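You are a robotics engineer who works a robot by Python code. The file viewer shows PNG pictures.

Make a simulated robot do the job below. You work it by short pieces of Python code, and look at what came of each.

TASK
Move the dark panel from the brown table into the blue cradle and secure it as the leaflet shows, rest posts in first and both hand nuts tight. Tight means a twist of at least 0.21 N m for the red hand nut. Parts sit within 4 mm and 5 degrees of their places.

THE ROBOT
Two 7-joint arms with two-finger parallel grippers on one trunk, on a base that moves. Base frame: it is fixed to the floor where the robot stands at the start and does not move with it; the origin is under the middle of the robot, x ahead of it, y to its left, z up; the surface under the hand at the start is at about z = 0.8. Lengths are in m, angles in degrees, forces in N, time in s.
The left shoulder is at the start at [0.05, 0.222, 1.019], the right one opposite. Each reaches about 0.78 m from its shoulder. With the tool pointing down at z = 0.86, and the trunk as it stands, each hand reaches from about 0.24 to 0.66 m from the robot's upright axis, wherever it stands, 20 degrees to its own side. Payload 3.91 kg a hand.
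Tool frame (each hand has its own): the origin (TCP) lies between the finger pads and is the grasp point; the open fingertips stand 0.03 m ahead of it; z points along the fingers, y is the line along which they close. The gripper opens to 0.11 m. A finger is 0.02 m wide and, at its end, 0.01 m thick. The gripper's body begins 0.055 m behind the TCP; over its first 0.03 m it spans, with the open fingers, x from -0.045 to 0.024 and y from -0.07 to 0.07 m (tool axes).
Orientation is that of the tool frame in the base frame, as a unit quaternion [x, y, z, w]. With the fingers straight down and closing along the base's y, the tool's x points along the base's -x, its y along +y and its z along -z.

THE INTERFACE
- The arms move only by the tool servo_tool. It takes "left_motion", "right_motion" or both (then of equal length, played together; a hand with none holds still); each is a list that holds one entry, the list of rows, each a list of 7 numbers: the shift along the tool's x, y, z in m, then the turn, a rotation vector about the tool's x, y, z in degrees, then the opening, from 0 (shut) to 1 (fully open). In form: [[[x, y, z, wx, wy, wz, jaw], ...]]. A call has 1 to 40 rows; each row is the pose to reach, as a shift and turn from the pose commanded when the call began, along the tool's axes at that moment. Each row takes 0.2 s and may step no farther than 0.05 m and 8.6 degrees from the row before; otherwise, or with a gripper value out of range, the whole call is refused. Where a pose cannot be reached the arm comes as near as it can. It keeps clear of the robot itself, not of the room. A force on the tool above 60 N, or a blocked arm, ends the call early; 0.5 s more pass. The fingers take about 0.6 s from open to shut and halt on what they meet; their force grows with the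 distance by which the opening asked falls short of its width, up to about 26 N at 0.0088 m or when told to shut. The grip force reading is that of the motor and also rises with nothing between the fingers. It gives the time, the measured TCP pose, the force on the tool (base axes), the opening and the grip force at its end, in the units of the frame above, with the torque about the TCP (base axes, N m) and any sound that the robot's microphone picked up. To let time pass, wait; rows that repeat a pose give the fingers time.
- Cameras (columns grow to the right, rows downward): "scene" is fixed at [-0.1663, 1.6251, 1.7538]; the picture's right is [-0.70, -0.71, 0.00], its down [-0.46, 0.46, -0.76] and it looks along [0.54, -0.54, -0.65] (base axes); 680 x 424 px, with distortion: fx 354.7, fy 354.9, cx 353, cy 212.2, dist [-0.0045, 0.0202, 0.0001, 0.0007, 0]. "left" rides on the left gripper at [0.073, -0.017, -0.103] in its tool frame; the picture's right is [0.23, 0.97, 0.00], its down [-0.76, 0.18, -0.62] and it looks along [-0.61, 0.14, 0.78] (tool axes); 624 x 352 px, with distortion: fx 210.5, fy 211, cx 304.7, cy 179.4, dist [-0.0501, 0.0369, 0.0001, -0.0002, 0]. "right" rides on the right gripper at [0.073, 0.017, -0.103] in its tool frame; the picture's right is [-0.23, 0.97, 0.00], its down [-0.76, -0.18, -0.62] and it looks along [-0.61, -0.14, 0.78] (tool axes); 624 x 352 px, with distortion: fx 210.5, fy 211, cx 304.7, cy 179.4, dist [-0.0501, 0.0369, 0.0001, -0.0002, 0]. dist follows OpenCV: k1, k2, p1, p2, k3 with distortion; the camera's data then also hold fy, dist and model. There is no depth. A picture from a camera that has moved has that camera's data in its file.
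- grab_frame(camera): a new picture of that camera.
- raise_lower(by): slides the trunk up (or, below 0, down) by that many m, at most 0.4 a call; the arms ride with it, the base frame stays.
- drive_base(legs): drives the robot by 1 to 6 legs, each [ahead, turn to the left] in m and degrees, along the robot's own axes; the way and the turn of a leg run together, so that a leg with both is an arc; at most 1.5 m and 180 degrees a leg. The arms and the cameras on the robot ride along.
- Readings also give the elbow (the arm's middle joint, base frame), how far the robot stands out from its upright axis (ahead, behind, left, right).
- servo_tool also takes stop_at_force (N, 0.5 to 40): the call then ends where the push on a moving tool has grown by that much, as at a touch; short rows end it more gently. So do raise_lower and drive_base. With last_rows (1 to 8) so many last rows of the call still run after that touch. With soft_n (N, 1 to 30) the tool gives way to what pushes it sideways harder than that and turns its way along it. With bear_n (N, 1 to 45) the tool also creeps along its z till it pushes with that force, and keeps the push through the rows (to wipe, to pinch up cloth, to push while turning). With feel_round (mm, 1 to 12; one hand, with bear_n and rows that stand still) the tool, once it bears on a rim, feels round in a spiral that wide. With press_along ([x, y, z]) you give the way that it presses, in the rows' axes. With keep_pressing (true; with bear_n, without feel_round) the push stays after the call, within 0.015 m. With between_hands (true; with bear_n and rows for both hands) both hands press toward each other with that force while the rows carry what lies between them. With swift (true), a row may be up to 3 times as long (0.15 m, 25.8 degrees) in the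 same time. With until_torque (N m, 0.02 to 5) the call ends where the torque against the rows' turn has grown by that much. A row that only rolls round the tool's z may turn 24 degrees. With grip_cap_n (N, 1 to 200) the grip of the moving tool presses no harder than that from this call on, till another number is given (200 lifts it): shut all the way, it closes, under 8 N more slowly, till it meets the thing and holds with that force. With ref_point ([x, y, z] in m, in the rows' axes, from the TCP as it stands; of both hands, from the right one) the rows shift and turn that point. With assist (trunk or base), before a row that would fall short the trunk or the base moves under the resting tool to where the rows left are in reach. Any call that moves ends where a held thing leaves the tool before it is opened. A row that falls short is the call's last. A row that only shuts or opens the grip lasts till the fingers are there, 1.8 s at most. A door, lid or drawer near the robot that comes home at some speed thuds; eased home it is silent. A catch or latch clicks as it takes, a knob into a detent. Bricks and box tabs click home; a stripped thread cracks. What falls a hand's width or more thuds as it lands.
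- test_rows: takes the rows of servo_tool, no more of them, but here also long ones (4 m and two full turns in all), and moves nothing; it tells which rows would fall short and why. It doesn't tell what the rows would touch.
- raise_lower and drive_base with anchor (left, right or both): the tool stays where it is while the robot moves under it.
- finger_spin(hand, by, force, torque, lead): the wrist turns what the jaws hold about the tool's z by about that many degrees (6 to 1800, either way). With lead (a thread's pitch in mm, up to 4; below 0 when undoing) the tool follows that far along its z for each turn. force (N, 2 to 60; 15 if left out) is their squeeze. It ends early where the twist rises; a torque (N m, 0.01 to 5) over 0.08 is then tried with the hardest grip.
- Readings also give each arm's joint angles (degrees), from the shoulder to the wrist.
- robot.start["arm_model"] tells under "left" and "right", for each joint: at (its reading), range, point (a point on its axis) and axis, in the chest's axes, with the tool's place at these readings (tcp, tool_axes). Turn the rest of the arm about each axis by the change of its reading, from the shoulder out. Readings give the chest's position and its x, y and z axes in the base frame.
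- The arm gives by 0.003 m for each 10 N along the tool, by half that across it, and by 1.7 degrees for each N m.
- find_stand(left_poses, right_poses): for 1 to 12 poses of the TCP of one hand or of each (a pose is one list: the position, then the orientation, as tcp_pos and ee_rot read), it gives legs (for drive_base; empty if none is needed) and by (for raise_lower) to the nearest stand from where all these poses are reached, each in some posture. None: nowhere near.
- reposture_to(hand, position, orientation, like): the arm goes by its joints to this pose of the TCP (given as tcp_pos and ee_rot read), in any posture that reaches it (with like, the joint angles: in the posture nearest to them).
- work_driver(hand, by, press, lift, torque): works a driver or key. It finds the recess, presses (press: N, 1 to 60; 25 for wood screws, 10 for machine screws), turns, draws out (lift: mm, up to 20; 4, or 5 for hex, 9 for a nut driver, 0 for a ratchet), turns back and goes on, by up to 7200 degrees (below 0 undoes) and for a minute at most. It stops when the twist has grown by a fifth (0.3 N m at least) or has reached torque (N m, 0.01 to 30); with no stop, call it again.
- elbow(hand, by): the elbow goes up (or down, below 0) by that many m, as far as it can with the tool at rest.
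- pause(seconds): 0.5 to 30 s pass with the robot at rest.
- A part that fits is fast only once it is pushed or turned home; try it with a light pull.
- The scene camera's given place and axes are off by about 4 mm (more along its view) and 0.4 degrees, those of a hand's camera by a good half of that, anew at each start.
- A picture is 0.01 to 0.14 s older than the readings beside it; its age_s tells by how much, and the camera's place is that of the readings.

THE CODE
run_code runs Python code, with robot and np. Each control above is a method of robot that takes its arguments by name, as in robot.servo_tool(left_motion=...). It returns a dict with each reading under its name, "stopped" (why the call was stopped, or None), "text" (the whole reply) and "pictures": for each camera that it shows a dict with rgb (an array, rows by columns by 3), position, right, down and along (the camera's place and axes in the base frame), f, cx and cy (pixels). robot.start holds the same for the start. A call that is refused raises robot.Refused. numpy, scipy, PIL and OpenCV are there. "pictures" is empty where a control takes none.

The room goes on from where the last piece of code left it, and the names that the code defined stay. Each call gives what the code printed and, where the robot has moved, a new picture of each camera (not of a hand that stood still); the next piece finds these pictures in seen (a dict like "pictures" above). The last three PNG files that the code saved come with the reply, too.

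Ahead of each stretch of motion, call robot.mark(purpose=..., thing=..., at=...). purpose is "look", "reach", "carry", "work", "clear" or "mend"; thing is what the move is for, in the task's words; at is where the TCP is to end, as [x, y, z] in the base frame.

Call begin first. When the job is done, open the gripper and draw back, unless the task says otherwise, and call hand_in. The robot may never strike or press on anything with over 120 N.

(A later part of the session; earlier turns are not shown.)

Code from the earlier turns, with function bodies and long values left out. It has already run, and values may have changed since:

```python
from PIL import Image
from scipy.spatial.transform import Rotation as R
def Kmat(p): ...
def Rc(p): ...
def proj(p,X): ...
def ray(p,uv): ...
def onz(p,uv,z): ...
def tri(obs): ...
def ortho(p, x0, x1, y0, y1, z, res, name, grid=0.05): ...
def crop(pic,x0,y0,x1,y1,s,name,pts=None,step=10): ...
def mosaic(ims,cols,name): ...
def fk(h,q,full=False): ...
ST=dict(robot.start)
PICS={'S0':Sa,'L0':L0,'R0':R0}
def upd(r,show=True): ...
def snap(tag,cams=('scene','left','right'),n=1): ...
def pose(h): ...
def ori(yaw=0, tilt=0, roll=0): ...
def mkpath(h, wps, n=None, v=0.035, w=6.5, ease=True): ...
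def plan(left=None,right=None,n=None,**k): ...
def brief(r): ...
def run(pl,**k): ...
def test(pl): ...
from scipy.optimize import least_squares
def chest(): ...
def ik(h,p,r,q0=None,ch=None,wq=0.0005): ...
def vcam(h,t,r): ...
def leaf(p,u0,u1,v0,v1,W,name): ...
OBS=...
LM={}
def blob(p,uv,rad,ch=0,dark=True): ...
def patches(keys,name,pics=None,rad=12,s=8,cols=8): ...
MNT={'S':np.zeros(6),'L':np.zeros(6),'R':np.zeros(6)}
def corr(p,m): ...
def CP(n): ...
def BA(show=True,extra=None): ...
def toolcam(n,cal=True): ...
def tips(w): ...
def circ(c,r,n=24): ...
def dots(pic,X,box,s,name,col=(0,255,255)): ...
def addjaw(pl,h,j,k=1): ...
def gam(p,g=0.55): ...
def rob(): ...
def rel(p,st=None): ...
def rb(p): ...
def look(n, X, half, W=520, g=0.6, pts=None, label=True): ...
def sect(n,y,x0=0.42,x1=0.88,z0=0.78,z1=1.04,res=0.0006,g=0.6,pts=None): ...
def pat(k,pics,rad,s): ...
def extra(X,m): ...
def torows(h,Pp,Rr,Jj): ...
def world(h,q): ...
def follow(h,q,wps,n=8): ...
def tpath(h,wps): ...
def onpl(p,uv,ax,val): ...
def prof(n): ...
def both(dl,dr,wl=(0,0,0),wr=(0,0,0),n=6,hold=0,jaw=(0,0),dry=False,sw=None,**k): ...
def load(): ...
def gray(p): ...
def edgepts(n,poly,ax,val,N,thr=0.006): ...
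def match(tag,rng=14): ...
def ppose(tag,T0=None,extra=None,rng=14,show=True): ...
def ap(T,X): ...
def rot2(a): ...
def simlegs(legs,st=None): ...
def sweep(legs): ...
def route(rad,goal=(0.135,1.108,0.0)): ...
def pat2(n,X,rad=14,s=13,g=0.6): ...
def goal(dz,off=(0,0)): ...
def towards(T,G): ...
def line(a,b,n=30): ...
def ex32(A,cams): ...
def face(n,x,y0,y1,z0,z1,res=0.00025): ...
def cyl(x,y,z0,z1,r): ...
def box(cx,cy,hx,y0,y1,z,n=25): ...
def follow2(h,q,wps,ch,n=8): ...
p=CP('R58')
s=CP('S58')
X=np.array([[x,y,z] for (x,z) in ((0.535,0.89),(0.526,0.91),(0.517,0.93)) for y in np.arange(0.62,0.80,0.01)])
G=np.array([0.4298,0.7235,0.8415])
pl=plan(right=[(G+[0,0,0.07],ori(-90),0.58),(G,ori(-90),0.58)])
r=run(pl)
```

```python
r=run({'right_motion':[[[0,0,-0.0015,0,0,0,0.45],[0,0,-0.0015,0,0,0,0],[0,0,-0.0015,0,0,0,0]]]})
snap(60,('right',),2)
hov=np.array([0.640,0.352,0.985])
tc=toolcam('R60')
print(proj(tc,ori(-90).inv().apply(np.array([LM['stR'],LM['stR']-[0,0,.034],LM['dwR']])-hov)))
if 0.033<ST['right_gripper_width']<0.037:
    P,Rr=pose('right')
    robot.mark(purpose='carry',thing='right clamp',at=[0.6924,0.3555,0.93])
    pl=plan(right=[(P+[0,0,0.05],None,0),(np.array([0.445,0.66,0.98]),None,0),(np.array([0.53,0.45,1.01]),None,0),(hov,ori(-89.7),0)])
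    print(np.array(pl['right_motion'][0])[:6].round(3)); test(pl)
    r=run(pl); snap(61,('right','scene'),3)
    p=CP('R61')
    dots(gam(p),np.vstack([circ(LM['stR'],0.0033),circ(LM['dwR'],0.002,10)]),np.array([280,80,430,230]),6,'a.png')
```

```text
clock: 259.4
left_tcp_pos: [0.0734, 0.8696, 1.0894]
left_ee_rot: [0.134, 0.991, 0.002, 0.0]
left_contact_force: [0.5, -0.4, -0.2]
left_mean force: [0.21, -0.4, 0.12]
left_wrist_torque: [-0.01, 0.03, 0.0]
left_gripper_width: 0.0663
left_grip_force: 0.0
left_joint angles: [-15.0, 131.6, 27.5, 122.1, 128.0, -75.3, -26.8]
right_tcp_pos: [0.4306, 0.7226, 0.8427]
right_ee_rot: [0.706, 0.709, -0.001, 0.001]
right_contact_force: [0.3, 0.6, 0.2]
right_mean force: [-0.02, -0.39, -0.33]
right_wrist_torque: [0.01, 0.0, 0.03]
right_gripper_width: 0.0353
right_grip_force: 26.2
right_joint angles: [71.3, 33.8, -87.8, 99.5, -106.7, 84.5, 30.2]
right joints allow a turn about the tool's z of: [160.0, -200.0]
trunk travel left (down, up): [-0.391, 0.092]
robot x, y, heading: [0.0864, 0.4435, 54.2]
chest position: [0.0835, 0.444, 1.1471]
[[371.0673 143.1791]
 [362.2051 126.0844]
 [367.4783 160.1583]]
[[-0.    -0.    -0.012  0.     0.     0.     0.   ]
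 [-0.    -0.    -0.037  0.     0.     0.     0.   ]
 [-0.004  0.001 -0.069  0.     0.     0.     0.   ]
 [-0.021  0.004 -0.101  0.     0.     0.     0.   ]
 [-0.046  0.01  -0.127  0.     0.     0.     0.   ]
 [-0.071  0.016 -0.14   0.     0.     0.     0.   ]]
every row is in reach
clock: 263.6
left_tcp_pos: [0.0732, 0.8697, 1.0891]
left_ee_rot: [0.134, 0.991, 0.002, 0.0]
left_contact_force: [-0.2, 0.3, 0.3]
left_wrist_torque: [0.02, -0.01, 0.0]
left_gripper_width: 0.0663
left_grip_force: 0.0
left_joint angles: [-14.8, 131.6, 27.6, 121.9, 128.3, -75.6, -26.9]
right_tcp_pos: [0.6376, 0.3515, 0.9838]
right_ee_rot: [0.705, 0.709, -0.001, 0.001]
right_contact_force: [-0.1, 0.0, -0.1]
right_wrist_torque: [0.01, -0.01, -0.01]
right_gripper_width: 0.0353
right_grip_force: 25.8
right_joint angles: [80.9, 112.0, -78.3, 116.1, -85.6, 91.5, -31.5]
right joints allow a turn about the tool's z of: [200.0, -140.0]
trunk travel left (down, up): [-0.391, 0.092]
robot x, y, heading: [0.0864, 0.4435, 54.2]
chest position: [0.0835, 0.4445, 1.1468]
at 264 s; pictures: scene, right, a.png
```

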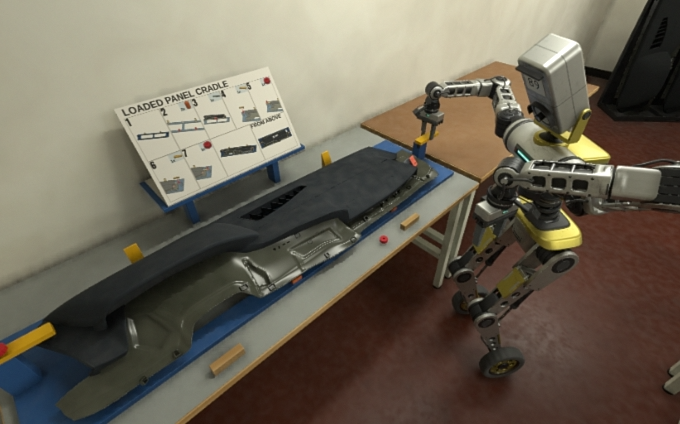

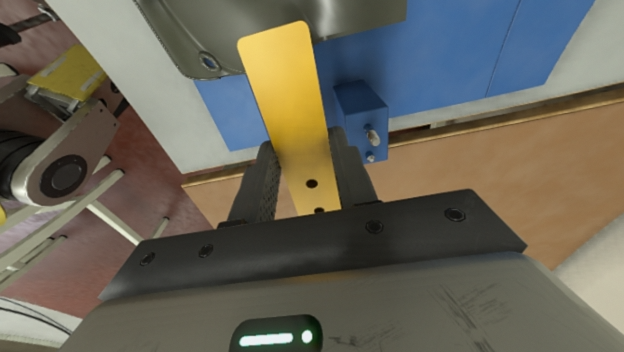

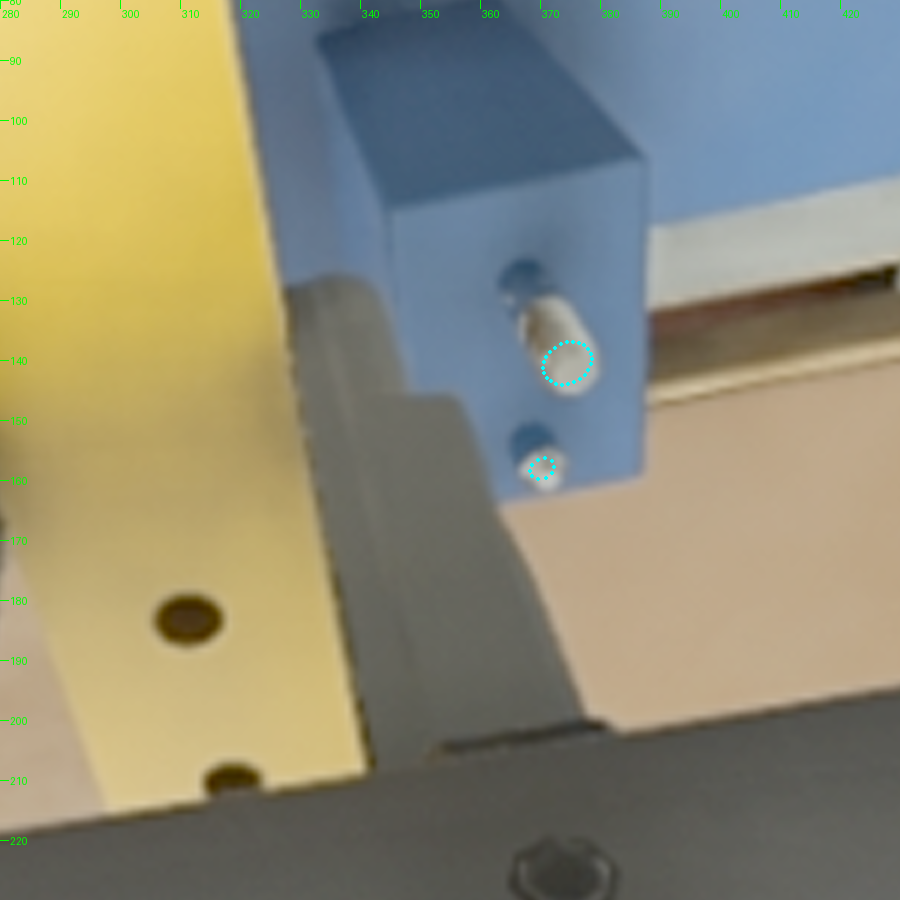

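```python
crop(gam(p,.8),355,115,395,170,17,'a.png',step=5)
p9=CP('R59'); p8=CP('R58')
h61=blob(p,(311.3,183.3),9)[0]; h59=blob(p9,(311.3,184),9)[0]; h58=blob(p8,(311.3,78.5),6)[0]; print(h61,h59,h58)
print(tri([(p9,h59),(p8,h58)]))
P,Rr=pose('right')
for dz in (0.017,0.0185,0.020): print(dz,onz(p,[h61,(318.7,210.3)],P[2]-dz).round(4).tolist())
OBS['stR']['R61']=(375.3,142.0); OBS['dwR']['R61']=(371.2,159.4)
for k in('stR','dwR'): print(k,OBS[k],tri([(CP(n),v) for n,v in OBS[k].items()]))
for z in (0.929,0.931,0.933,0.935): print(z,onz(p,(375.3,142.0),z),onz(p,(371.2,159.4),z-0.021),onz(p,[(344.3,114),(388,105.8),(387.7,158.8)],z-0.034).round(4).tolist())
print(onz(p,(332.5,86),0.80))
```

```text
[311.3359 183.2185] [311.167  184.1505] [311.3276  78.5655]
(array([0.4292, 0.6955, 0.8224]), [array([0.7, 0. ]), array([-0.4,  0. ])])
0.017 [[0.637, 0.3234, 0.9668], [0.6371, 0.2937, 0.9668]]
0.0185 [[0.6368, 0.3222, 0.9653], [0.6369, 0.2921, 0.9653]]
0.02 [[0.6366, 0.321, 0.9638], [0.6367, 0.2905, 0.9638]]
stR {'S0': (419, 136.5), 'L0': (306.3, 201.3), 'R0': (515, 178.7), 'R3': (57, 232.8), 'L17': (567.5, 236), 'L18': (99.5, 135.3), 'R61': (375.3, 142.0)} (array([0.6926, 0.3275, 0.9306]), [array([ 0.2, -0.5]), array([-0.1, -0.6]), array([0. , 0.1]), array([ 0.5, -0. ]), array([-0.1, -0. ]), array([ 0. , -0.2]), array([-0.6, -1.7])])
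dwR {'L0': (294, 193.3), 'R3': (54.5, 229), 'L17': (569.3, 232), 'R61': (371.2, 159.4)} (array([0.6926, 0.2973, 0.9127]), [array([-0.2, -0.1]), array([-0.1,  0.2]), array([0.4, 0.1]), array([-0.7, -0.9])])
0.929 [0.6934 0.3248 0.929 ] [0.6943 0.2927 0.908 ] [[0.674, 0.3404, 0.895], [0.7142, 0.3396, 0.895], [0.715, 0.2802, 0.895]]
0.931 [0.6929 0.3261 0.931 ] [0.6939 0.2941 0.91  ] [[0.6737, 0.3412, 0.897], [0.7136, 0.3405, 0.897], [0.7144, 0.2817, 0.897]]
0.933 [0.6924 0.3273 0.933 ] [0.6934 0.2956 0.912 ] [[0.6735, 0.3421, 0.899], [0.713, 0.3413, 0.899], [0.7137, 0.2832, 0.899]]
0.935 [0.6919 0.3285 0.935 ] [0.693 0.297 0.914] [[0.6733, 0.3429, 0.901], [0.7123, 0.3422, 0.901], [0.7131, 0.2846, 0.901]]
[0.6731 0.3411 0.8   ]
at 264 s; pictures: a.png
```

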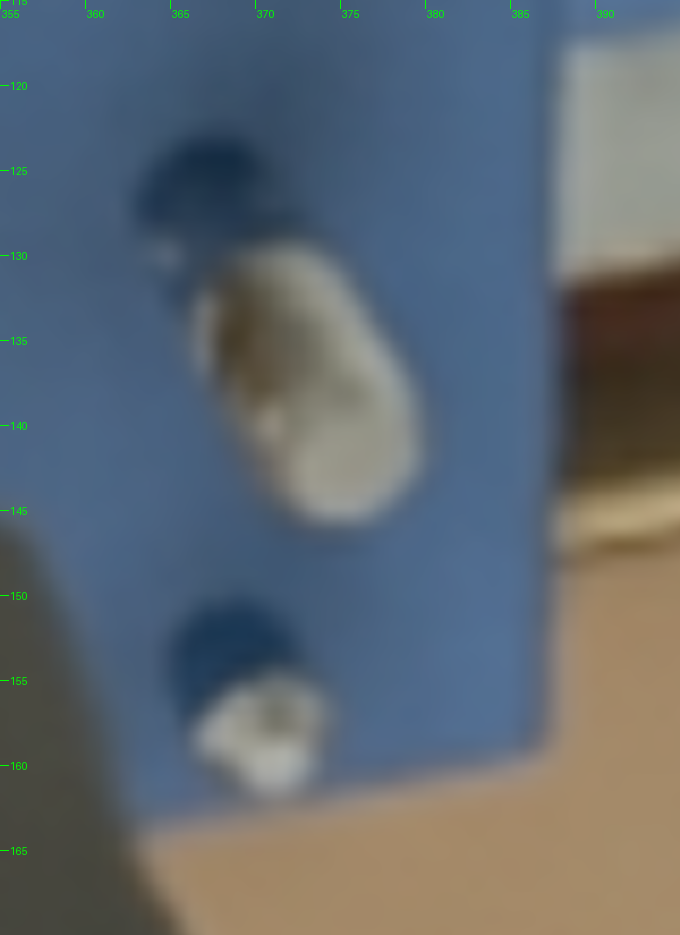

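```python
P61,R61=pose('right'); p61=CP('R61')
tgt=np.r_[P61[:2]+[0.0562,0.0042],0.971]; Rt=R.from_euler('z',0.4,degrees=True)*R61
pl=plan(right=[(np.r_[P61[:2]+[0.045,0.0034],0.979],Rt,0),(tgt,Rt,0)],n=5)
r=run(pl); snap(62,('right','scene'),3); print(tgt)
p=CP('R62')
pts=[(546.5,85),(405.5,20),(210,62),(486,96),(229.5,150.5)]
im=Image.new('RGB',(5*240,480))
for i,(uv,z) in enumerate(zip(pts,(0.80,0.86,0.845,0.80,0.80))):
    X=onz(p61,uv,z); v=proj(p,X)[0]; print(uv,v)
    im.paste(crop(gam(p61,.8),uv[0]-10,uv[1]-10,uv[0]+10,uv[1]+10,12,None,pts=[uv],step=5),(240*i,0))
    im.paste(crop(gam(p,.8),v[0]-10,v[1]-10,v[0]+10,v[1]+10,12,None,pts=[v],step=5),(240*i,240))
im.save('a.png')
```

```text
clock: 264.9
left_tcp_pos: [0.0735, 0.8695, 1.0894]
left_ee_rot: [0.134, 0.991, 0.002, -0.001]
left_contact_force: [-0.9, 0.1, -0.3]
left_wrist_torque: [0.0, 0.0, 0.02]
left_gripper_width: 0.0663
left_grip_force: 0.0
left_joint angles: [-14.8, 131.6, 27.6, 121.9, 128.3, -75.5, -26.9]
right_tcp_pos: [0.6921, 0.3537, 0.9703]
right_ee_rot: [0.705, 0.71, 0.002, -0.001]
right_contact_force: [0.0, -0.1, -0.6]
right_wrist_torque: [-0.03, 0.0, 0.02]
right_gripper_width: 0.0353
right_grip_force: 26.1
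right_joint angles: [78.8, 105.0, -78.9, 102.6, -87.1, 89.2, -38.2]
right joints allow a turn about the tool's z of: [210.0, -130.0]
trunk travel left (down, up): [-0.391, 0.092]
robot x, y, heading: [0.0864, 0.4435, 54.2]
chest position: [0.0837, 0.4442, 1.147]
[0.6938 0.3557 0.971 ]
(546.5, 85) [500.1164 104.1476]
(405.5, 20) [345.1988  45.9652]
(210, 62) [159.6764  84.4685]
(486, 96) [445.8974 112.9646]
(229.5, 150.5) [196.7757 165.5822]
at 265 s; pictures: scene, right, a.png
```

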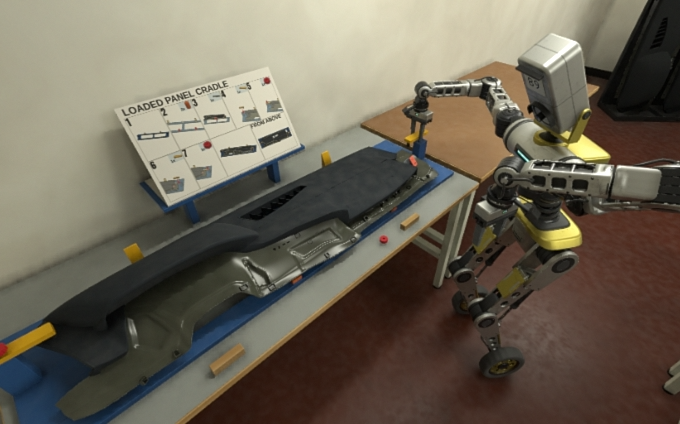

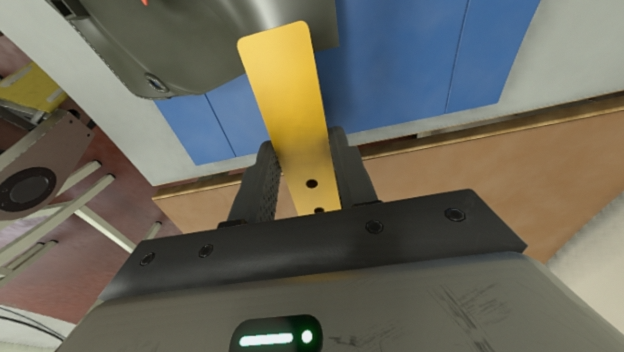

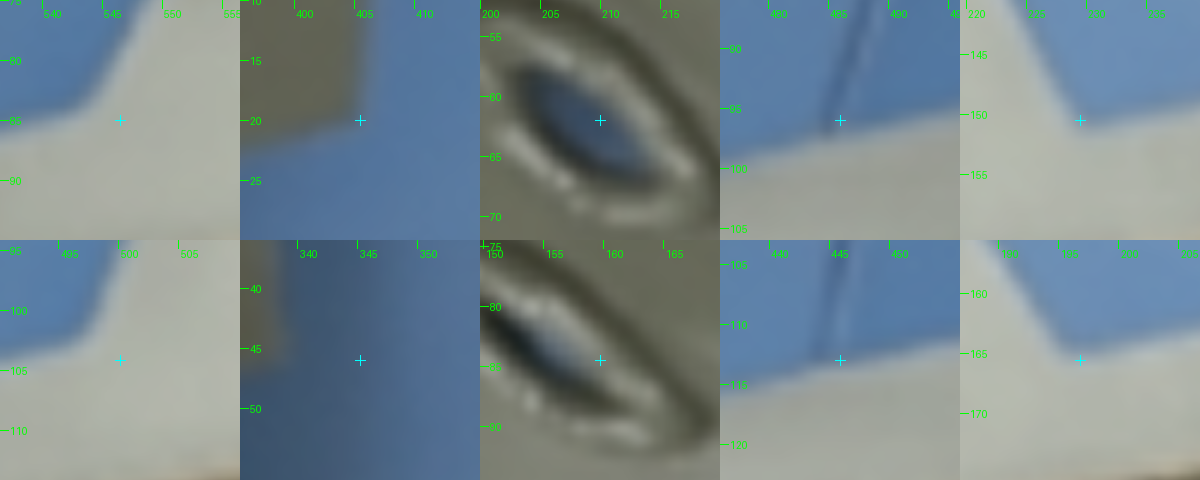

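```python
A=np.array([(543.7,84.0),(484.8,96.7),(229.2,151.2)]); B=np.array([(497.5,102.8),(444.3,113.4),(195.5,165.4)])
X=onz(p61,A,0.80); print(proj(p,X)-B)
sp=np.r_[[.001]*3,[np.radians(.2)]*3]
s=least_squares(lambda x:np.r_[x,((proj(corr(PICS['R62'],MNT['R']+x*sp),X)-B)/0.25).ravel()],np.zeros(6))
pc=corr(PICS['R62'],MNT['R']+s.x*sp); print(s.x*sp,pc['position']-p['position'],s.fun.round(1))
P,Rr=pose('right')
print(onz(p,[h61,(318.7,210.3)],P[2]-0.0185)); print(onz(pc,[h61,(318.7,210.3)],P[2]-0.0185+pc['position'][2]-p['position'][2]))
Hl=R61.inv().apply(onz(p61,[h61,(318.7,210.3)],P61[2]-0.0185)-P61); print(Hl, P+Rr.apply(Hl))
```

```text
[[-0.0233  0.3479]
 [ 0.5398  0.2068]
 [ 1.0553  0.8486]]
[ 0.0008  0.0002  0.0007 -0.0018  0.0011 -0.0022] [ 0.0007 -0.0008 -0.0005] [ 0.8  0.2  0.7 -0.5  0.3 -0.6 -0.8  0.4  1.  -0.6  0.2  0.3]
[[0.691  0.3275 0.9518]
 [0.6912 0.2975 0.9518]]
[[0.6917 0.3263 0.9513]
 [0.692  0.2963 0.9513]]
[[-0.0293 -0.001   0.0186]
 [-0.0594 -0.001   0.0187]] [[0.6913 0.3245 0.9516]
 [0.6916 0.2944 0.9514]]
at 265 s; pictures: none, as the robot has not moved
```

```python
H61=onz(p61,[h61,(318.7,210.3)],P61[2]-0.0185); Hc=(H61-p61['position'])@Rc(p61).T
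print(p['position']+Hc@Rc(p)); print(pc['position']+Hc@Rc(pc))
p60=CP('R60'); print(p60['position']+Hc@Rc(p60), blob(p60,(311.3,183.3),9))
g=robot.grab_frame(camera='right'); print([k for k in g if k!='pictures'], g['text'][:300])
```

```text
[[0.691  0.3277 0.9521]
 [0.6912 0.2976 0.9519]]
[[0.6918 0.3267 0.9517]
 [0.692  0.2966 0.9516]]
[[0.4287 0.695  0.8238]
 [0.4289 0.6649 0.8238]] (array([311.3052, 183.1918]), np.float64(80.4375))
['stopped', 'text', 'taken'] taken
at 265 s; pictures: none, as the robot has not moved
```

```python
P,Rr=pose('right'); xy=P[:2]+[0.0016,-0.0006]
zs=[0.969,0.9665,0.964,0.9615,0.958,0.953,0.948,0.944,0.940,0.936,0.932,0.929,0.926,0.923]
rows=torows('right',[np.r_[xy,z] for z in zs],[Rr]*len(zs),[0]*len(zs))
r=run({'right_motion':[rows]},stop_at_force=8,soft_n=3); snap(63,('right','scene'),3)
crop(gam(CP('R63'),.8),265,130,365,230,8,'b.png')
```

```text
clock: 267.9
left_tcp_pos: [0.0731, 0.8697, 1.0892]
left_ee_rot: [0.134, 0.991, 0.002, 0.0]
left_contact_force: [-0.1, 0.2, 0.3]
left_wrist_torque: [0.0, -0.02, -0.01]
left_gripper_width: 0.0663
left_grip_force: 0.1
left_joint angles: [-14.8, 131.6, 27.6, 121.9, 128.3, -75.6, -26.9]
right_tcp_pos: [0.6926, 0.3541, 0.9343]
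right_ee_rot: [0.707, 0.707, 0.001, -0.001]
right_contact_force: [-2.6, 1.8, 0.8]
right_wrist_torque: [-0.03, 0.11, -0.09]
right_gripper_width: 0.0353
right_grip_force: 25.8
right_joint angles: [75.5, 104.3, -83.2, 101.9, -88.0, 82.1, -38.1]
right joints allow a turn about the tool's z of: [210.0, -130.0]
trunk travel left (down, up): [-0.389, 0.094]
robot x, y, heading: [0.0864, 0.4435, 54.2]
chest position: [0.0833, 0.4444, 1.147]
stopped in row 13 (right hand): the force on the tool changed by as much as was asked; the commanded pose now lies on the row's line, as far along as the tool got
at 268 s; pictures: scene, right, b.png
```

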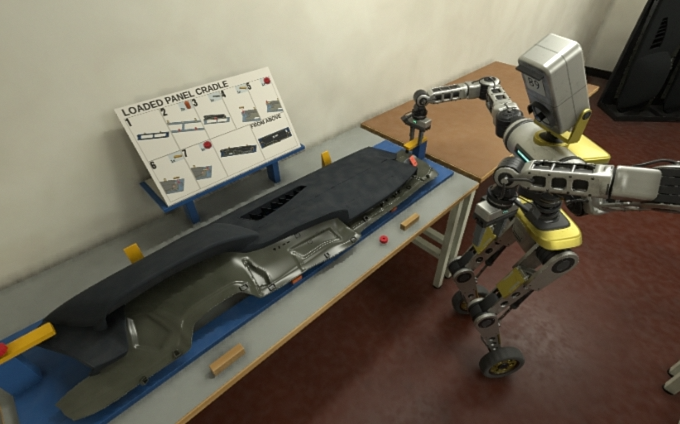

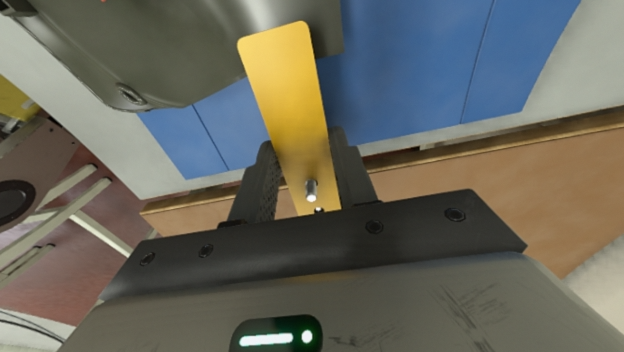

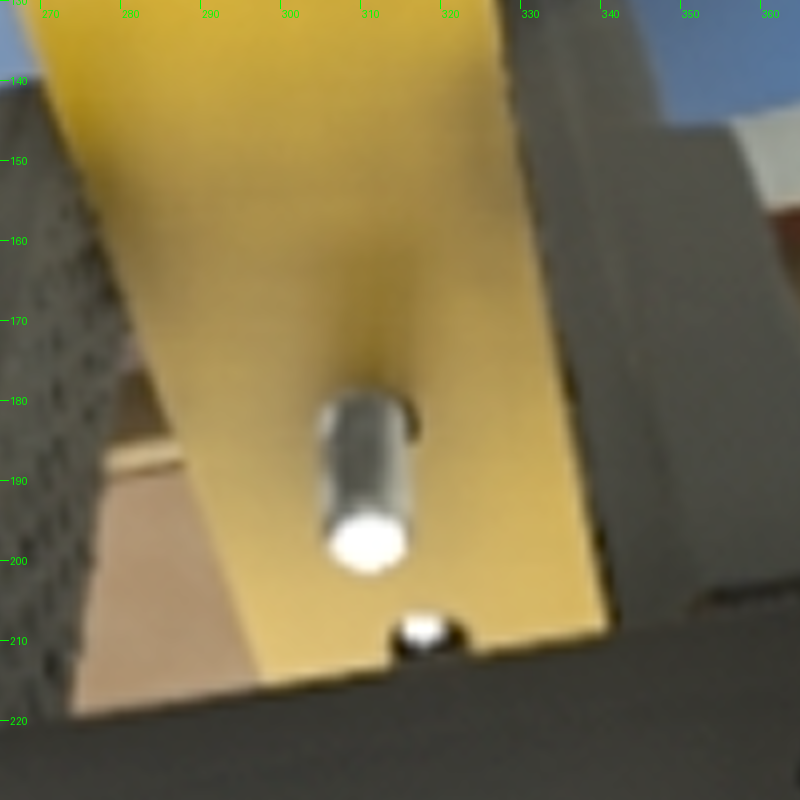

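```python
p=CP('R63'); print((p['position']+Hc@Rc(p)))
Hh=(p['position']+Hc@Rc(p))[0]; print('tip',onpl(p,(310.9,198),1,Hh[1]))
s=CP('S63')
N=np.array([0.4366,0.8584,0.801])
X=np.array([[0.507,y,z] for z in (0.871,) for y in np.arange(0.813,0.885,0.005)]+[[0.507,y,0.83] for y in np.arange(0.813,0.885,0.01)]+[N])
dots(gam(s),X,np.array([320,190,410,260]),10,'a.png')
for n in PICS:
    if n[0]!='S' and n[1:].isdigit() and int(n[1:])>=33:
        uv=proj(CP(n),[0.507,0.86,0.85])[0]
        if 0<uv[0]<624 and 0<uv[1]<230: print(n,uv.round(),CP(n)['position'].round(2))
```

```text
[[0.6934 0.3276 0.9149]
 [0.6935 0.2975 0.9149]]
tip [0.6926 0.3276 0.9307]
R40 [389.  65.] [0.55 0.99 1.18]
at 268 s; pictures: a.png
```

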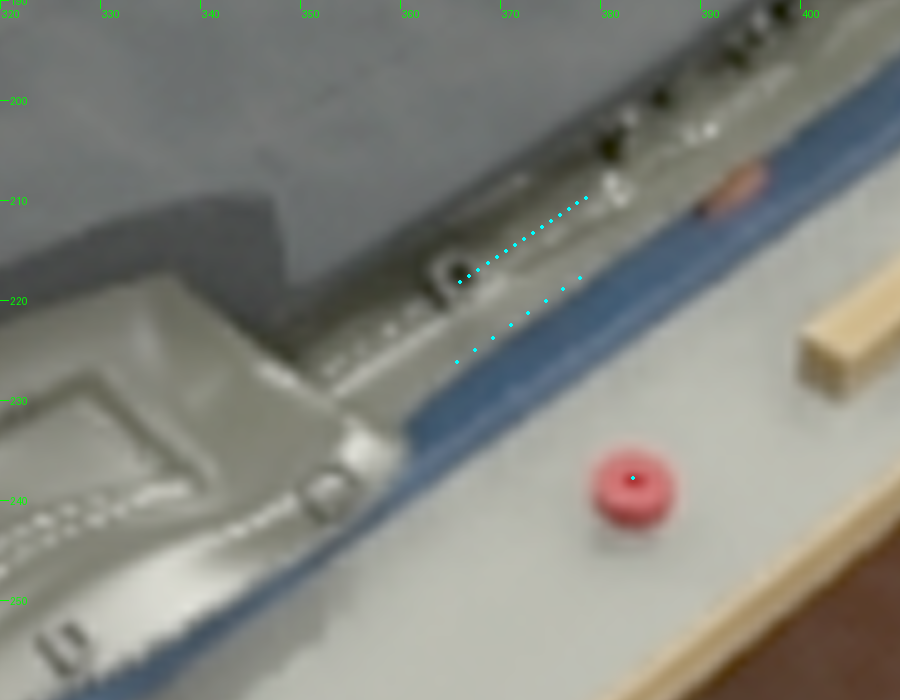

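```python
P,Rr=pose('right')
robot.mark(purpose='clear',thing='right clamp',at=[float(P[0]),float(P[1]),0.98])
r=run({'right_motion':[[[0,0,-0.0005,0,0,0,0.42],[0,0,-0.001,0,0,0,0.5],[0,0,-0.006,0,0,0,0.5],[0,0,-0.025,0,0,0,0.5],[0,0,-0.045,0,0,0,0.5]]]})
snap(64,('right',),1)
robot.mark(purpose='reach',thing='second red hand nut',at=[0.4366,0.8584,0.816])
pl=plan(right=[(np.array([0.63,0.43,1.005]),ori(-78),0.46),(np.array([0.46,0.76,0.97]),ori(-22),0.45),(np.array([0.4366,0.8584,0.862]),ori(-10),0.45)],v=0.04)
test(pl); r=run(pl); snap(65,('right',),2)
p=CP('R65'); dots(gam(p,.8),np.vstack([circ(N,0.016),circ(N,0.004,10)]),np.array([250,60,370,180]),7,'a.png')
Image.fromarray(PICS['R64']['rgb']).save('b.png')
```

```text
clock: 269.9
left_tcp_pos: [0.0734, 0.8695, 1.0894]
left_ee_rot: [0.134, 0.991, 0.002, -0.001]
left_contact_force: [-0.3, -0.2, 0.4]
left_wrist_torque: [-0.03, -0.01, 0.01]
left_gripper_width: 0.0663
left_grip_force: 0.1
left_joint angles: [-14.8, 131.6, 27.6, 121.9, 128.3, -75.5, -26.9]
right_tcp_pos: [0.6932, 0.3543, 0.978]
right_ee_rot: [0.708, 0.707, 0.001, -0.001]
right_contact_force: [-0.1, 0.5, 0.8]
right_wrist_torque: [0.02, -0.01, -0.01]
right_gripper_width: 0.0552
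right_grip_force: 0.0
right_joint angles: [77.2, 104.9, -76.3, 102.1, -86.6, 90.5, -38.2]
right joints allow a turn about the tool's z of: [210.0, -130.0]
trunk travel left (down, up): [-0.389, 0.094]
robot x, y, heading: [0.0864, 0.4435, 54.2]
chest position: [0.0836, 0.4442, 1.147]
every row is in reach
clock: 273.9
left_tcp_pos: [0.0734, 0.8695, 1.0895]
left_ee_rot: [0.134, 0.991, 0.002, -0.001]
left_contact_force: [-0.1, 0.7, 0.3]
left_wrist_torque: [-0.01, 0.0, -0.02]
left_gripper_width: 0.0663
left_grip_force: 0.0
left_joint angles: [-14.7, 131.6, 27.6, 121.9, 128.3, -75.6, -27.0]
right_tcp_pos: [0.4337, 0.8565, 0.8611]
right_ee_rot: [0.085, 0.996, 0.0, 0.003]
right_contact_force: [0.1, -0.4, 0.2]
right_wrist_torque: [0.01, 0.01, -0.03]
right_gripper_width: 0.0492
right_grip_force: 0.1
right_joint angles: [76.2, 8.9, -84.5, 58.9, -103.7, 85.9, -66.1]
right joints allow a turn about the tool's z of: [240.0, -100.0]
trunk travel left (down, up): [-0.389, 0.094]
robot x, y, heading: [0.0865, 0.4434, 54.2]
chest position: [0.0836, 0.4441, 1.1464]
at 274 s; pictures: scene, right, a.png, b.png
```

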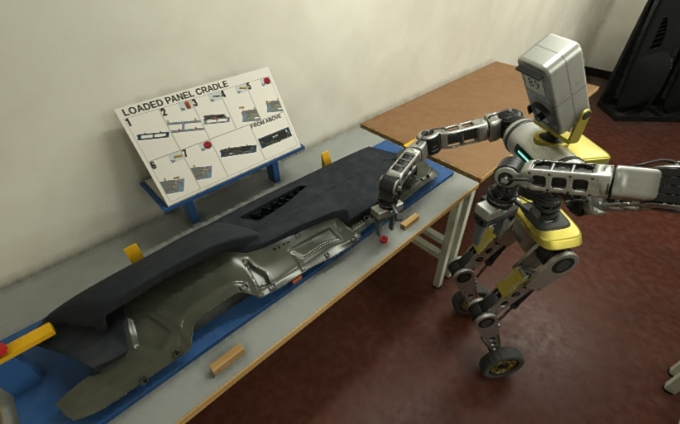

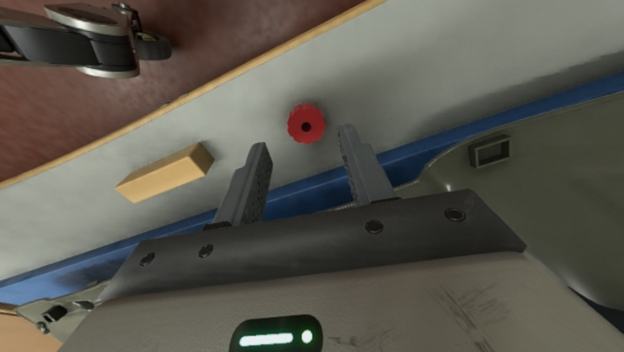

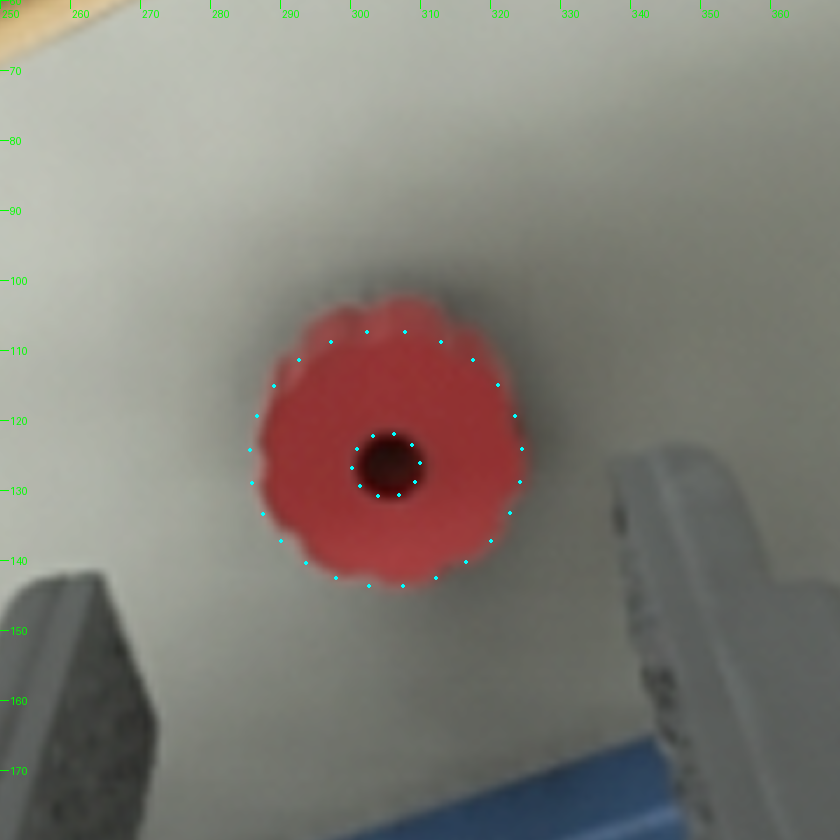

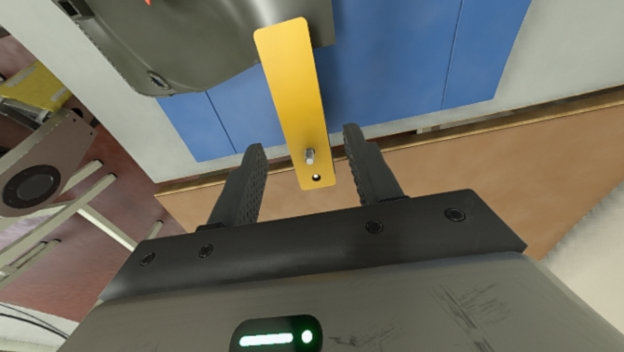

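```python
p51=CP('R51'); Nc=(onz(p51,(303.2,155.6),p51['position'][2]-0.1175)-p51['position'])@Rc(p51).T
print(p51['position'][2]-PICS['R51']['tcp'][2])
uv=blob(p,(305.6,126.5),8)[0]; Nn=onz(p,uv,0.801); d=Nn-(p['position']+Nc@Rc(p)); print(uv,Nn,d)
P,Rr=pose('right')
assert abs(d[0])<0.005 and abs(d[1])<0.005 and -0.049<d[2]<-0.041
pl=plan(right=[(P+d,Rr,0.45)],n=4); addjaw(pl,'right',0.42); addjaw(pl,'right',0,2)
r=run(pl); snap(66,('right',),2)
crop(gam(CP('R66'),.8),250,100,370,200,7,'a.png',pts=[(303.2,155.6)])
```

```text
0.10208519085928747
[305.6684 126.4574] [0.4367 0.8588 0.801 ] [ 0.0006  0.0019 -0.0441]
clock: 275.8
left_tcp_pos: [0.0734, 0.8696, 1.0894]
left_ee_rot: [0.134, 0.991, 0.002, 0.0]
left_contact_force: [0.0, -0.9, -0.2]
left_mean force: [0.01, 0.33, -0.32]
left_wrist_torque: [-0.02, -0.03, -0.03]
left_gripper_width: 0.0663
left_grip_force: 0.0
left_joint angles: [-14.7, 131.6, 27.6, 121.9, 128.3, -75.6, -27.0]
right_tcp_pos: [0.4364, 0.8582, 0.8171]
right_ee_rot: [0.085, 0.996, 0.0, 0.003]
right_contact_force: [0.4, -0.1, -0.2]
right_mean force: [-0.13, 0.0, -0.02]
right_wrist_torque: [0.01, 0.02, 0.0]
right_gripper_width: 0.0301
right_grip_force: 25.9
right_joint angles: [72.5, 6.5, -86.2, 53.0, -105.3, 81.0, -68.9]
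right joints allow a turn about the tool's z of: [250.0, -100.0]
trunk travel left (down, up): [-0.389, 0.094]
robot x, y, heading: [0.0864, 0.4435, 54.2]
chest position: [0.0835, 0.4443, 1.1464]
at 276 s; pictures: scene, right, a.png
```

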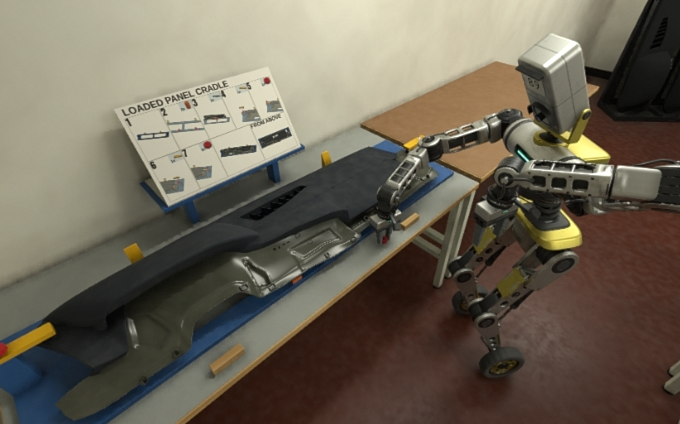

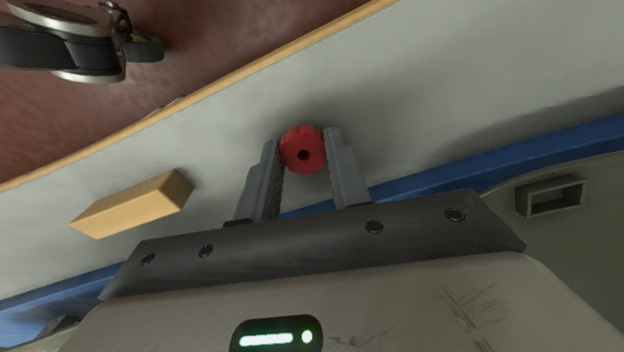

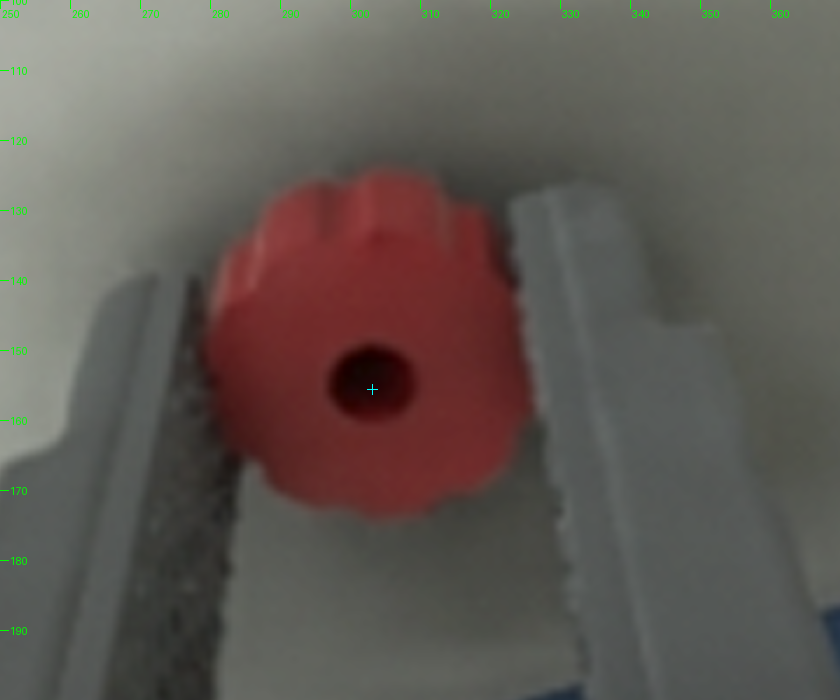

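```python
P,Rr=pose('right'); stud=np.array([0.6928,0.3275,0.931])
robot.mark(purpose='carry',thing='second red hand nut',at=[0.6928,0.3275,0.954])
pl=plan(right=[(P+[0,-0.003,0.06],None,0),(np.array([0.47,0.74,0.98]),ori(-15),0),(np.array([0.63,0.43,1.025]),ori(-20),0),(np.r_[stud[:2],1.012],ori(-20),0)],v=0.04)
test(pl); r=run(pl); snap(67,('right','scene'),3)
p=CP('R67'); dots(gam(p,.8),circ(stud,0.0033),np.array([240,70,380,190]),7,'a.png')
```

```text
every row is in reach
clock: 280.3
left_tcp_pos: [0.0734, 0.8697, 1.0894]
left_ee_rot: [0.134, 0.991, 0.002, 0.0]
left_contact_force: [0.3, 0.4, -0.6]
left_wrist_torque: [0.01, 0.0, -0.02]
left_gripper_width: 0.0663
left_grip_force: 0.0
left_joint angles: [-15.0, 131.6, 27.4, 122.2, 128.0, -75.1, -26.8]
right_tcp_pos: [0.694, 0.3302, 1.0117]
right_ee_rot: [0.173, 0.985, 0.0, -0.001]
right_contact_force: [-1.1, 0.4, -0.8]
right_wrist_torque: [0.0, 0.02, 0.04]
right_gripper_width: 0.0301
right_grip_force: 25.6
right_joint angles: [84.4, 107.0, -76.3, 100.5, -86.6, 98.0, -112.0]
right joints allow a turn about the tool's z of: [280.0, -60.0]
trunk travel left (down, up): [-0.389, 0.094]
robot x, y, heading: [0.0864, 0.4435, 54.2]
chest position: [0.0846, 0.4439, 1.1484]
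at 280 s; pictures: scene, right, a.png
```

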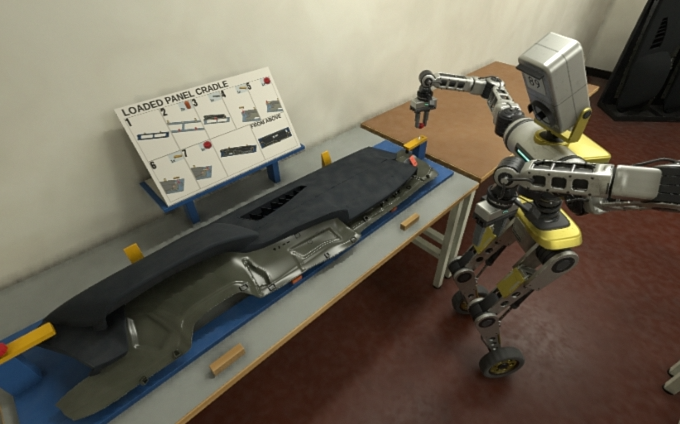

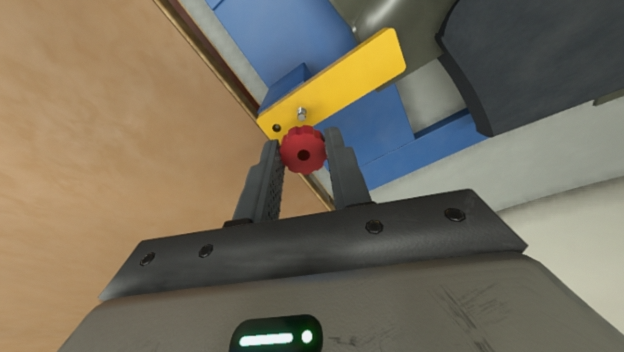

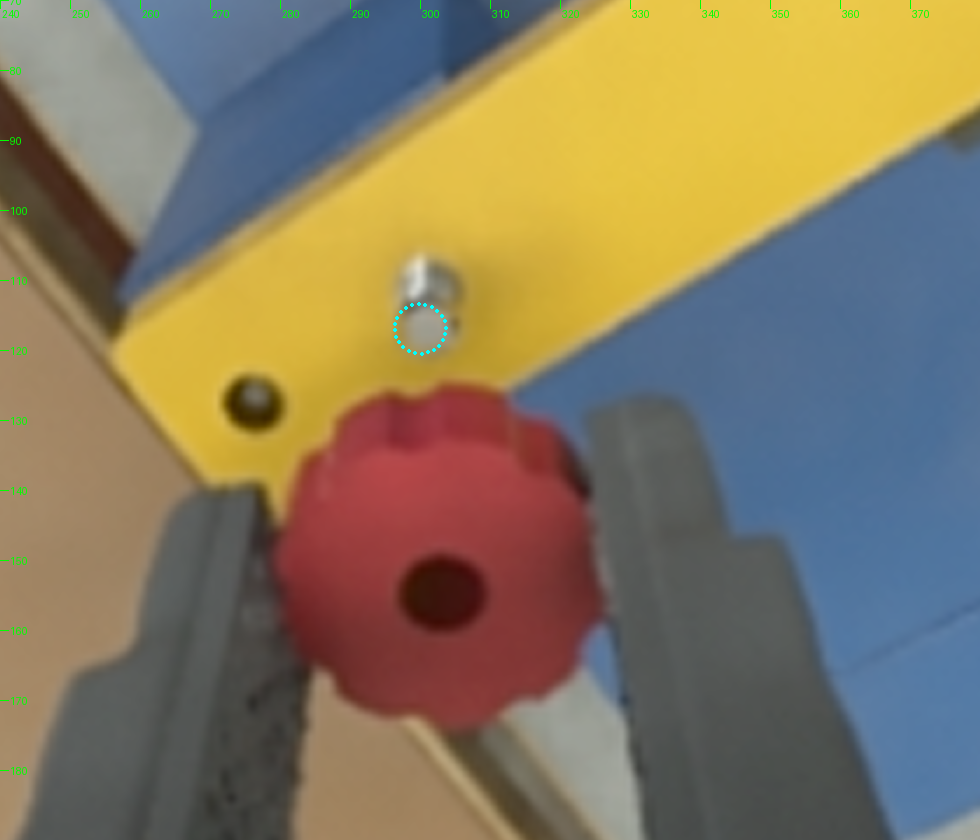

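```python
S=onz(p,(301.2,117.1),0.9313); Nn=onz(p,blob(p,(303.2,154.7),9)[0],p['position'][2]-0.118); d=S-Nn; print(S,Nn,d)
assert np.hypot(*d[:2])<0.005
P,Rr=pose('right'); xy=P[:2]+d[:2]
zs=[1.007,1.002,0.997,0.992,0.987,0.982,0.977,0.973,0.970,0.967,0.964,0.961,0.958,0.956,0.954,0.9525,0.951,0.9495,0.948]
Pp=[np.r_[P[:2]+d[:2]*min(1,(i+1)/3),z] for i,z in enumerate(zs)]
r=run({'right_motion':[torows('right',Pp,[Rr]*len(Pp),[0]*len(Pp))]},stop_at_force=4); snap(68,('right',),3)
crop(gam(CP('R68'),.8),240,70,380,190,7,'a.png')
```

```text
[0.6933 0.3284 0.9313] [0.6945 0.3299 0.9953] [-0.0011 -0.0015 -0.064 ]
clock: 283.1
left_tcp_pos: [0.0732, 0.8695, 1.0893]
left_ee_rot: [0.134, 0.991, 0.002, 0.0]
left_contact_force: [0.3, 0.5, 0.2]
left_wrist_torque: [-0.01, 0.01, -0.03]
left_gripper_width: 0.0663
left_grip_force: 0.0
left_joint angles: [-15.0, 131.6, 27.5, 122.1, 128.0, -75.2, -26.8]
right_tcp_pos: [0.6921, 0.3273, 0.9685]
right_ee_rot: [0.173, 0.985, 0.001, -0.001]
right_contact_force: [-0.9, -0.3, 1.3]
right_wrist_torque: [0.02, 0.01, -0.02]
right_gripper_width: 0.0301
right_grip_force: 25.9
right_joint angles: [81.0, 108.5, -82.2, 102.1, -87.2, 88.8, -112.2]
right joints allow a turn about the tool's z of: [280.0, -60.0]
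trunk travel left (down, up): [-0.391, 0.092]
robot x, y, heading: [0.0864, 0.4435, 54.2]
chest position: [0.0845, 0.4439, 1.1479]
stopped in row 12 (right hand): the force on the tool changed by as much as was asked; the commanded pose now lies on the row's line, as far along as the tool got
at 283 s; pictures: scene, right, a.png
```

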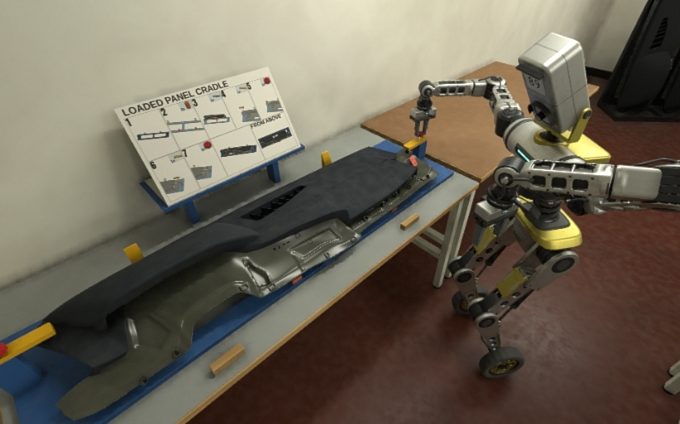

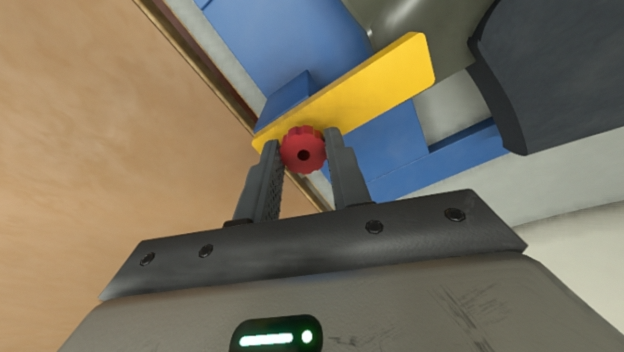

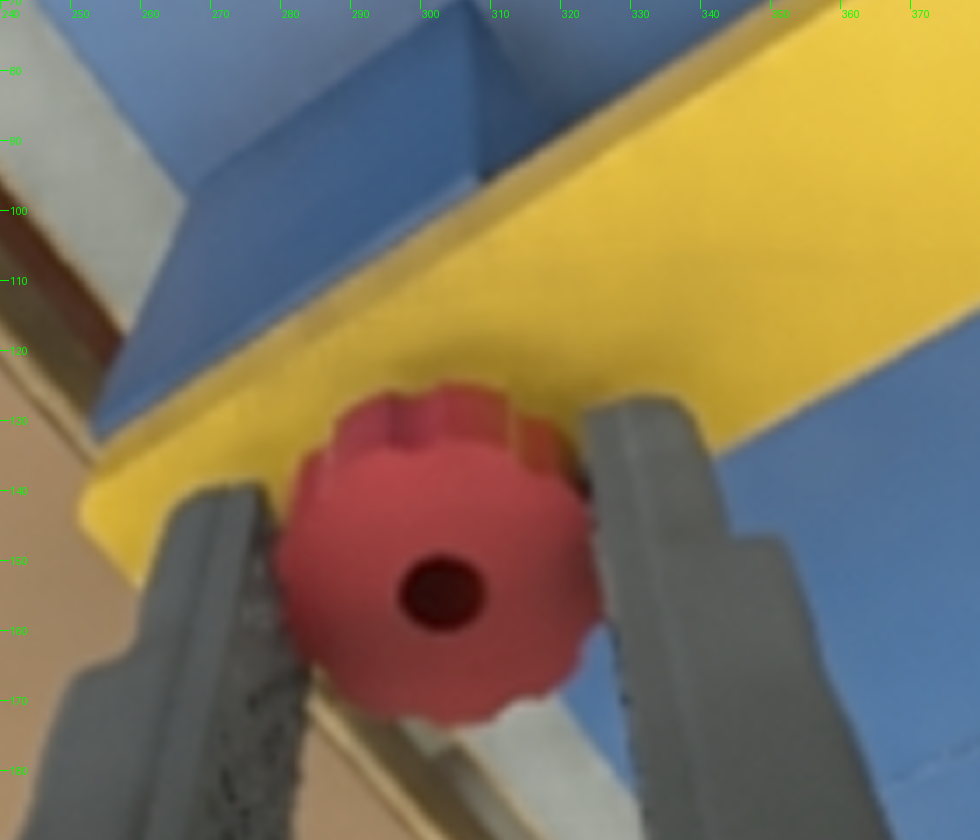

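```python
p67=CP('R67'); p=CP('R68')
Nc2=(Nn-p67['position'])@Rc(p67).T; print(p['position']+Nc2@Rc(p), S)
pts=[((268.3,88.5),0.80),((302.5,61.5),0.80),((303.5,80.5),0.897),((256.5,112),0.897),((414,139),0.80)]
im=Image.new('RGB',(5*240,480))
for i,(uv,z) in enumerate(pts):
    X=onz(p67,uv,z); v=proj(p,X)[0]; print(uv,X,v)
    im.paste(crop(gam(p67,.8),uv[0]-10,uv[1]-10,uv[0]+10,uv[1]+10,12,None,pts=[uv],step=5),(240*i,0))
    im.paste(crop(gam(p,.8),v[0]-10,v[1]-10,v[0]+10,v[1]+10,12,None,pts=[v],step=5),(240*i,240))
im.save('a.png')
print(tri([(p67,(301.2,117.1)),(CP('R63'),(310.9,198)),(p61,(375.3,142.0))]))
```

```text
[0.692  0.3262 0.9531] [0.6933 0.3284 0.9313]
(268.3, 88.5) [0.6757 0.2826 0.8   ] [267.537   98.0618]
(302.5, 61.5) [0.6733 0.3422 0.8   ] [306.2772  68.0853]
(303.5, 80.5) [0.6752 0.3426 0.897 ] [309.0851  93.6339]
(256.5, 112) [0.6744 0.2843 0.897 ] [253.2088 129.6235]
(414, 139) [0.8692 0.4368 0.8   ] [428.7392 152.2574]
(array([0.6927, 0.3282, 0.9325]), [array([-0.6,  0. ]), array([0.1, 1.1]), array([ 0.2, -1.4])])
at 283 s; pictures: a.png
```

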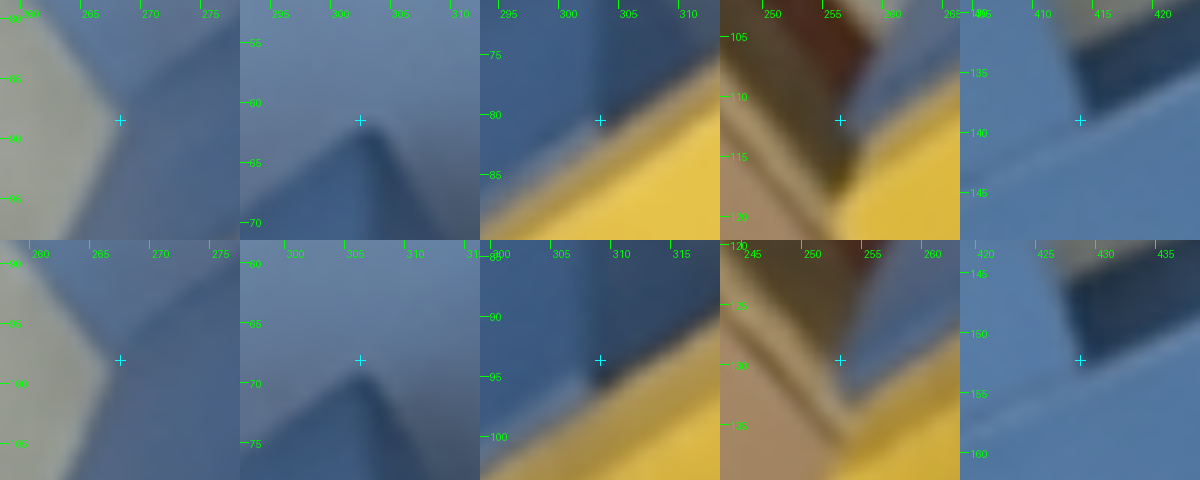

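```python
P,Rr=pose('right'); dd=np.array([0.0013,0.0015])
dz=[0.0006,0.0006,0.0,-0.0015,-0.003,-0.005,-0.0075,-0.010,-0.012,-0.014,-0.0155,-0.017,-0.0185,-0.020]
Pp=[np.r_[P[:2]+dd*min(1,(i+1)/2),P[2]+z] for i,z in enumerate(dz)]
r=run({'right_motion':[torows('right',Pp,[Rr]*len(Pp),[0]*len(Pp))]},stop_at_force=4); snap(69,('right',),3)
crop(gam(CP('R69'),.8),240,70,380,190,7,'a.png')
```

```text
clock: 285.9
left_tcp_pos: [0.0733, 0.8696, 1.0893]
left_ee_rot: [0.134, 0.991, 0.002, 0.0]
left_contact_force: [0.4, -1.1, -0.5]
left_wrist_torque: [0.0, -0.02, -0.02]
left_gripper_width: 0.0663
left_grip_force: 0.1
left_joint angles: [-15.0, 131.6, 27.5, 122.1, 128.0, -75.2, -26.8]
right_tcp_pos: [0.6936, 0.3283, 0.9559]
right_ee_rot: [0.173, 0.985, 0.0, -0.001]
right_contact_force: [0.3, 0.5, 1.4]
right_wrist_torque: [-0.04, 0.0, -0.01]
right_gripper_width: 0.0301
right_grip_force: 26.1
right_joint angles: [80.0, 108.2, -83.5, 101.9, -87.4, 86.5, -112.0]
right joints allow a turn about the tool's z of: [280.0, -60.0]
trunk travel left (down, up): [-0.391, 0.092]
robot x, y, heading: [0.0864, 0.4435, 54.2]
chest position: [0.0846, 0.4439, 1.1479]
stopped in row 11 (right hand): the force on the tool changed by as much as was asked; the commanded pose now lies on the row's line, as far along as the tool got
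at 286 s; pictures: scene, right, a.png
```

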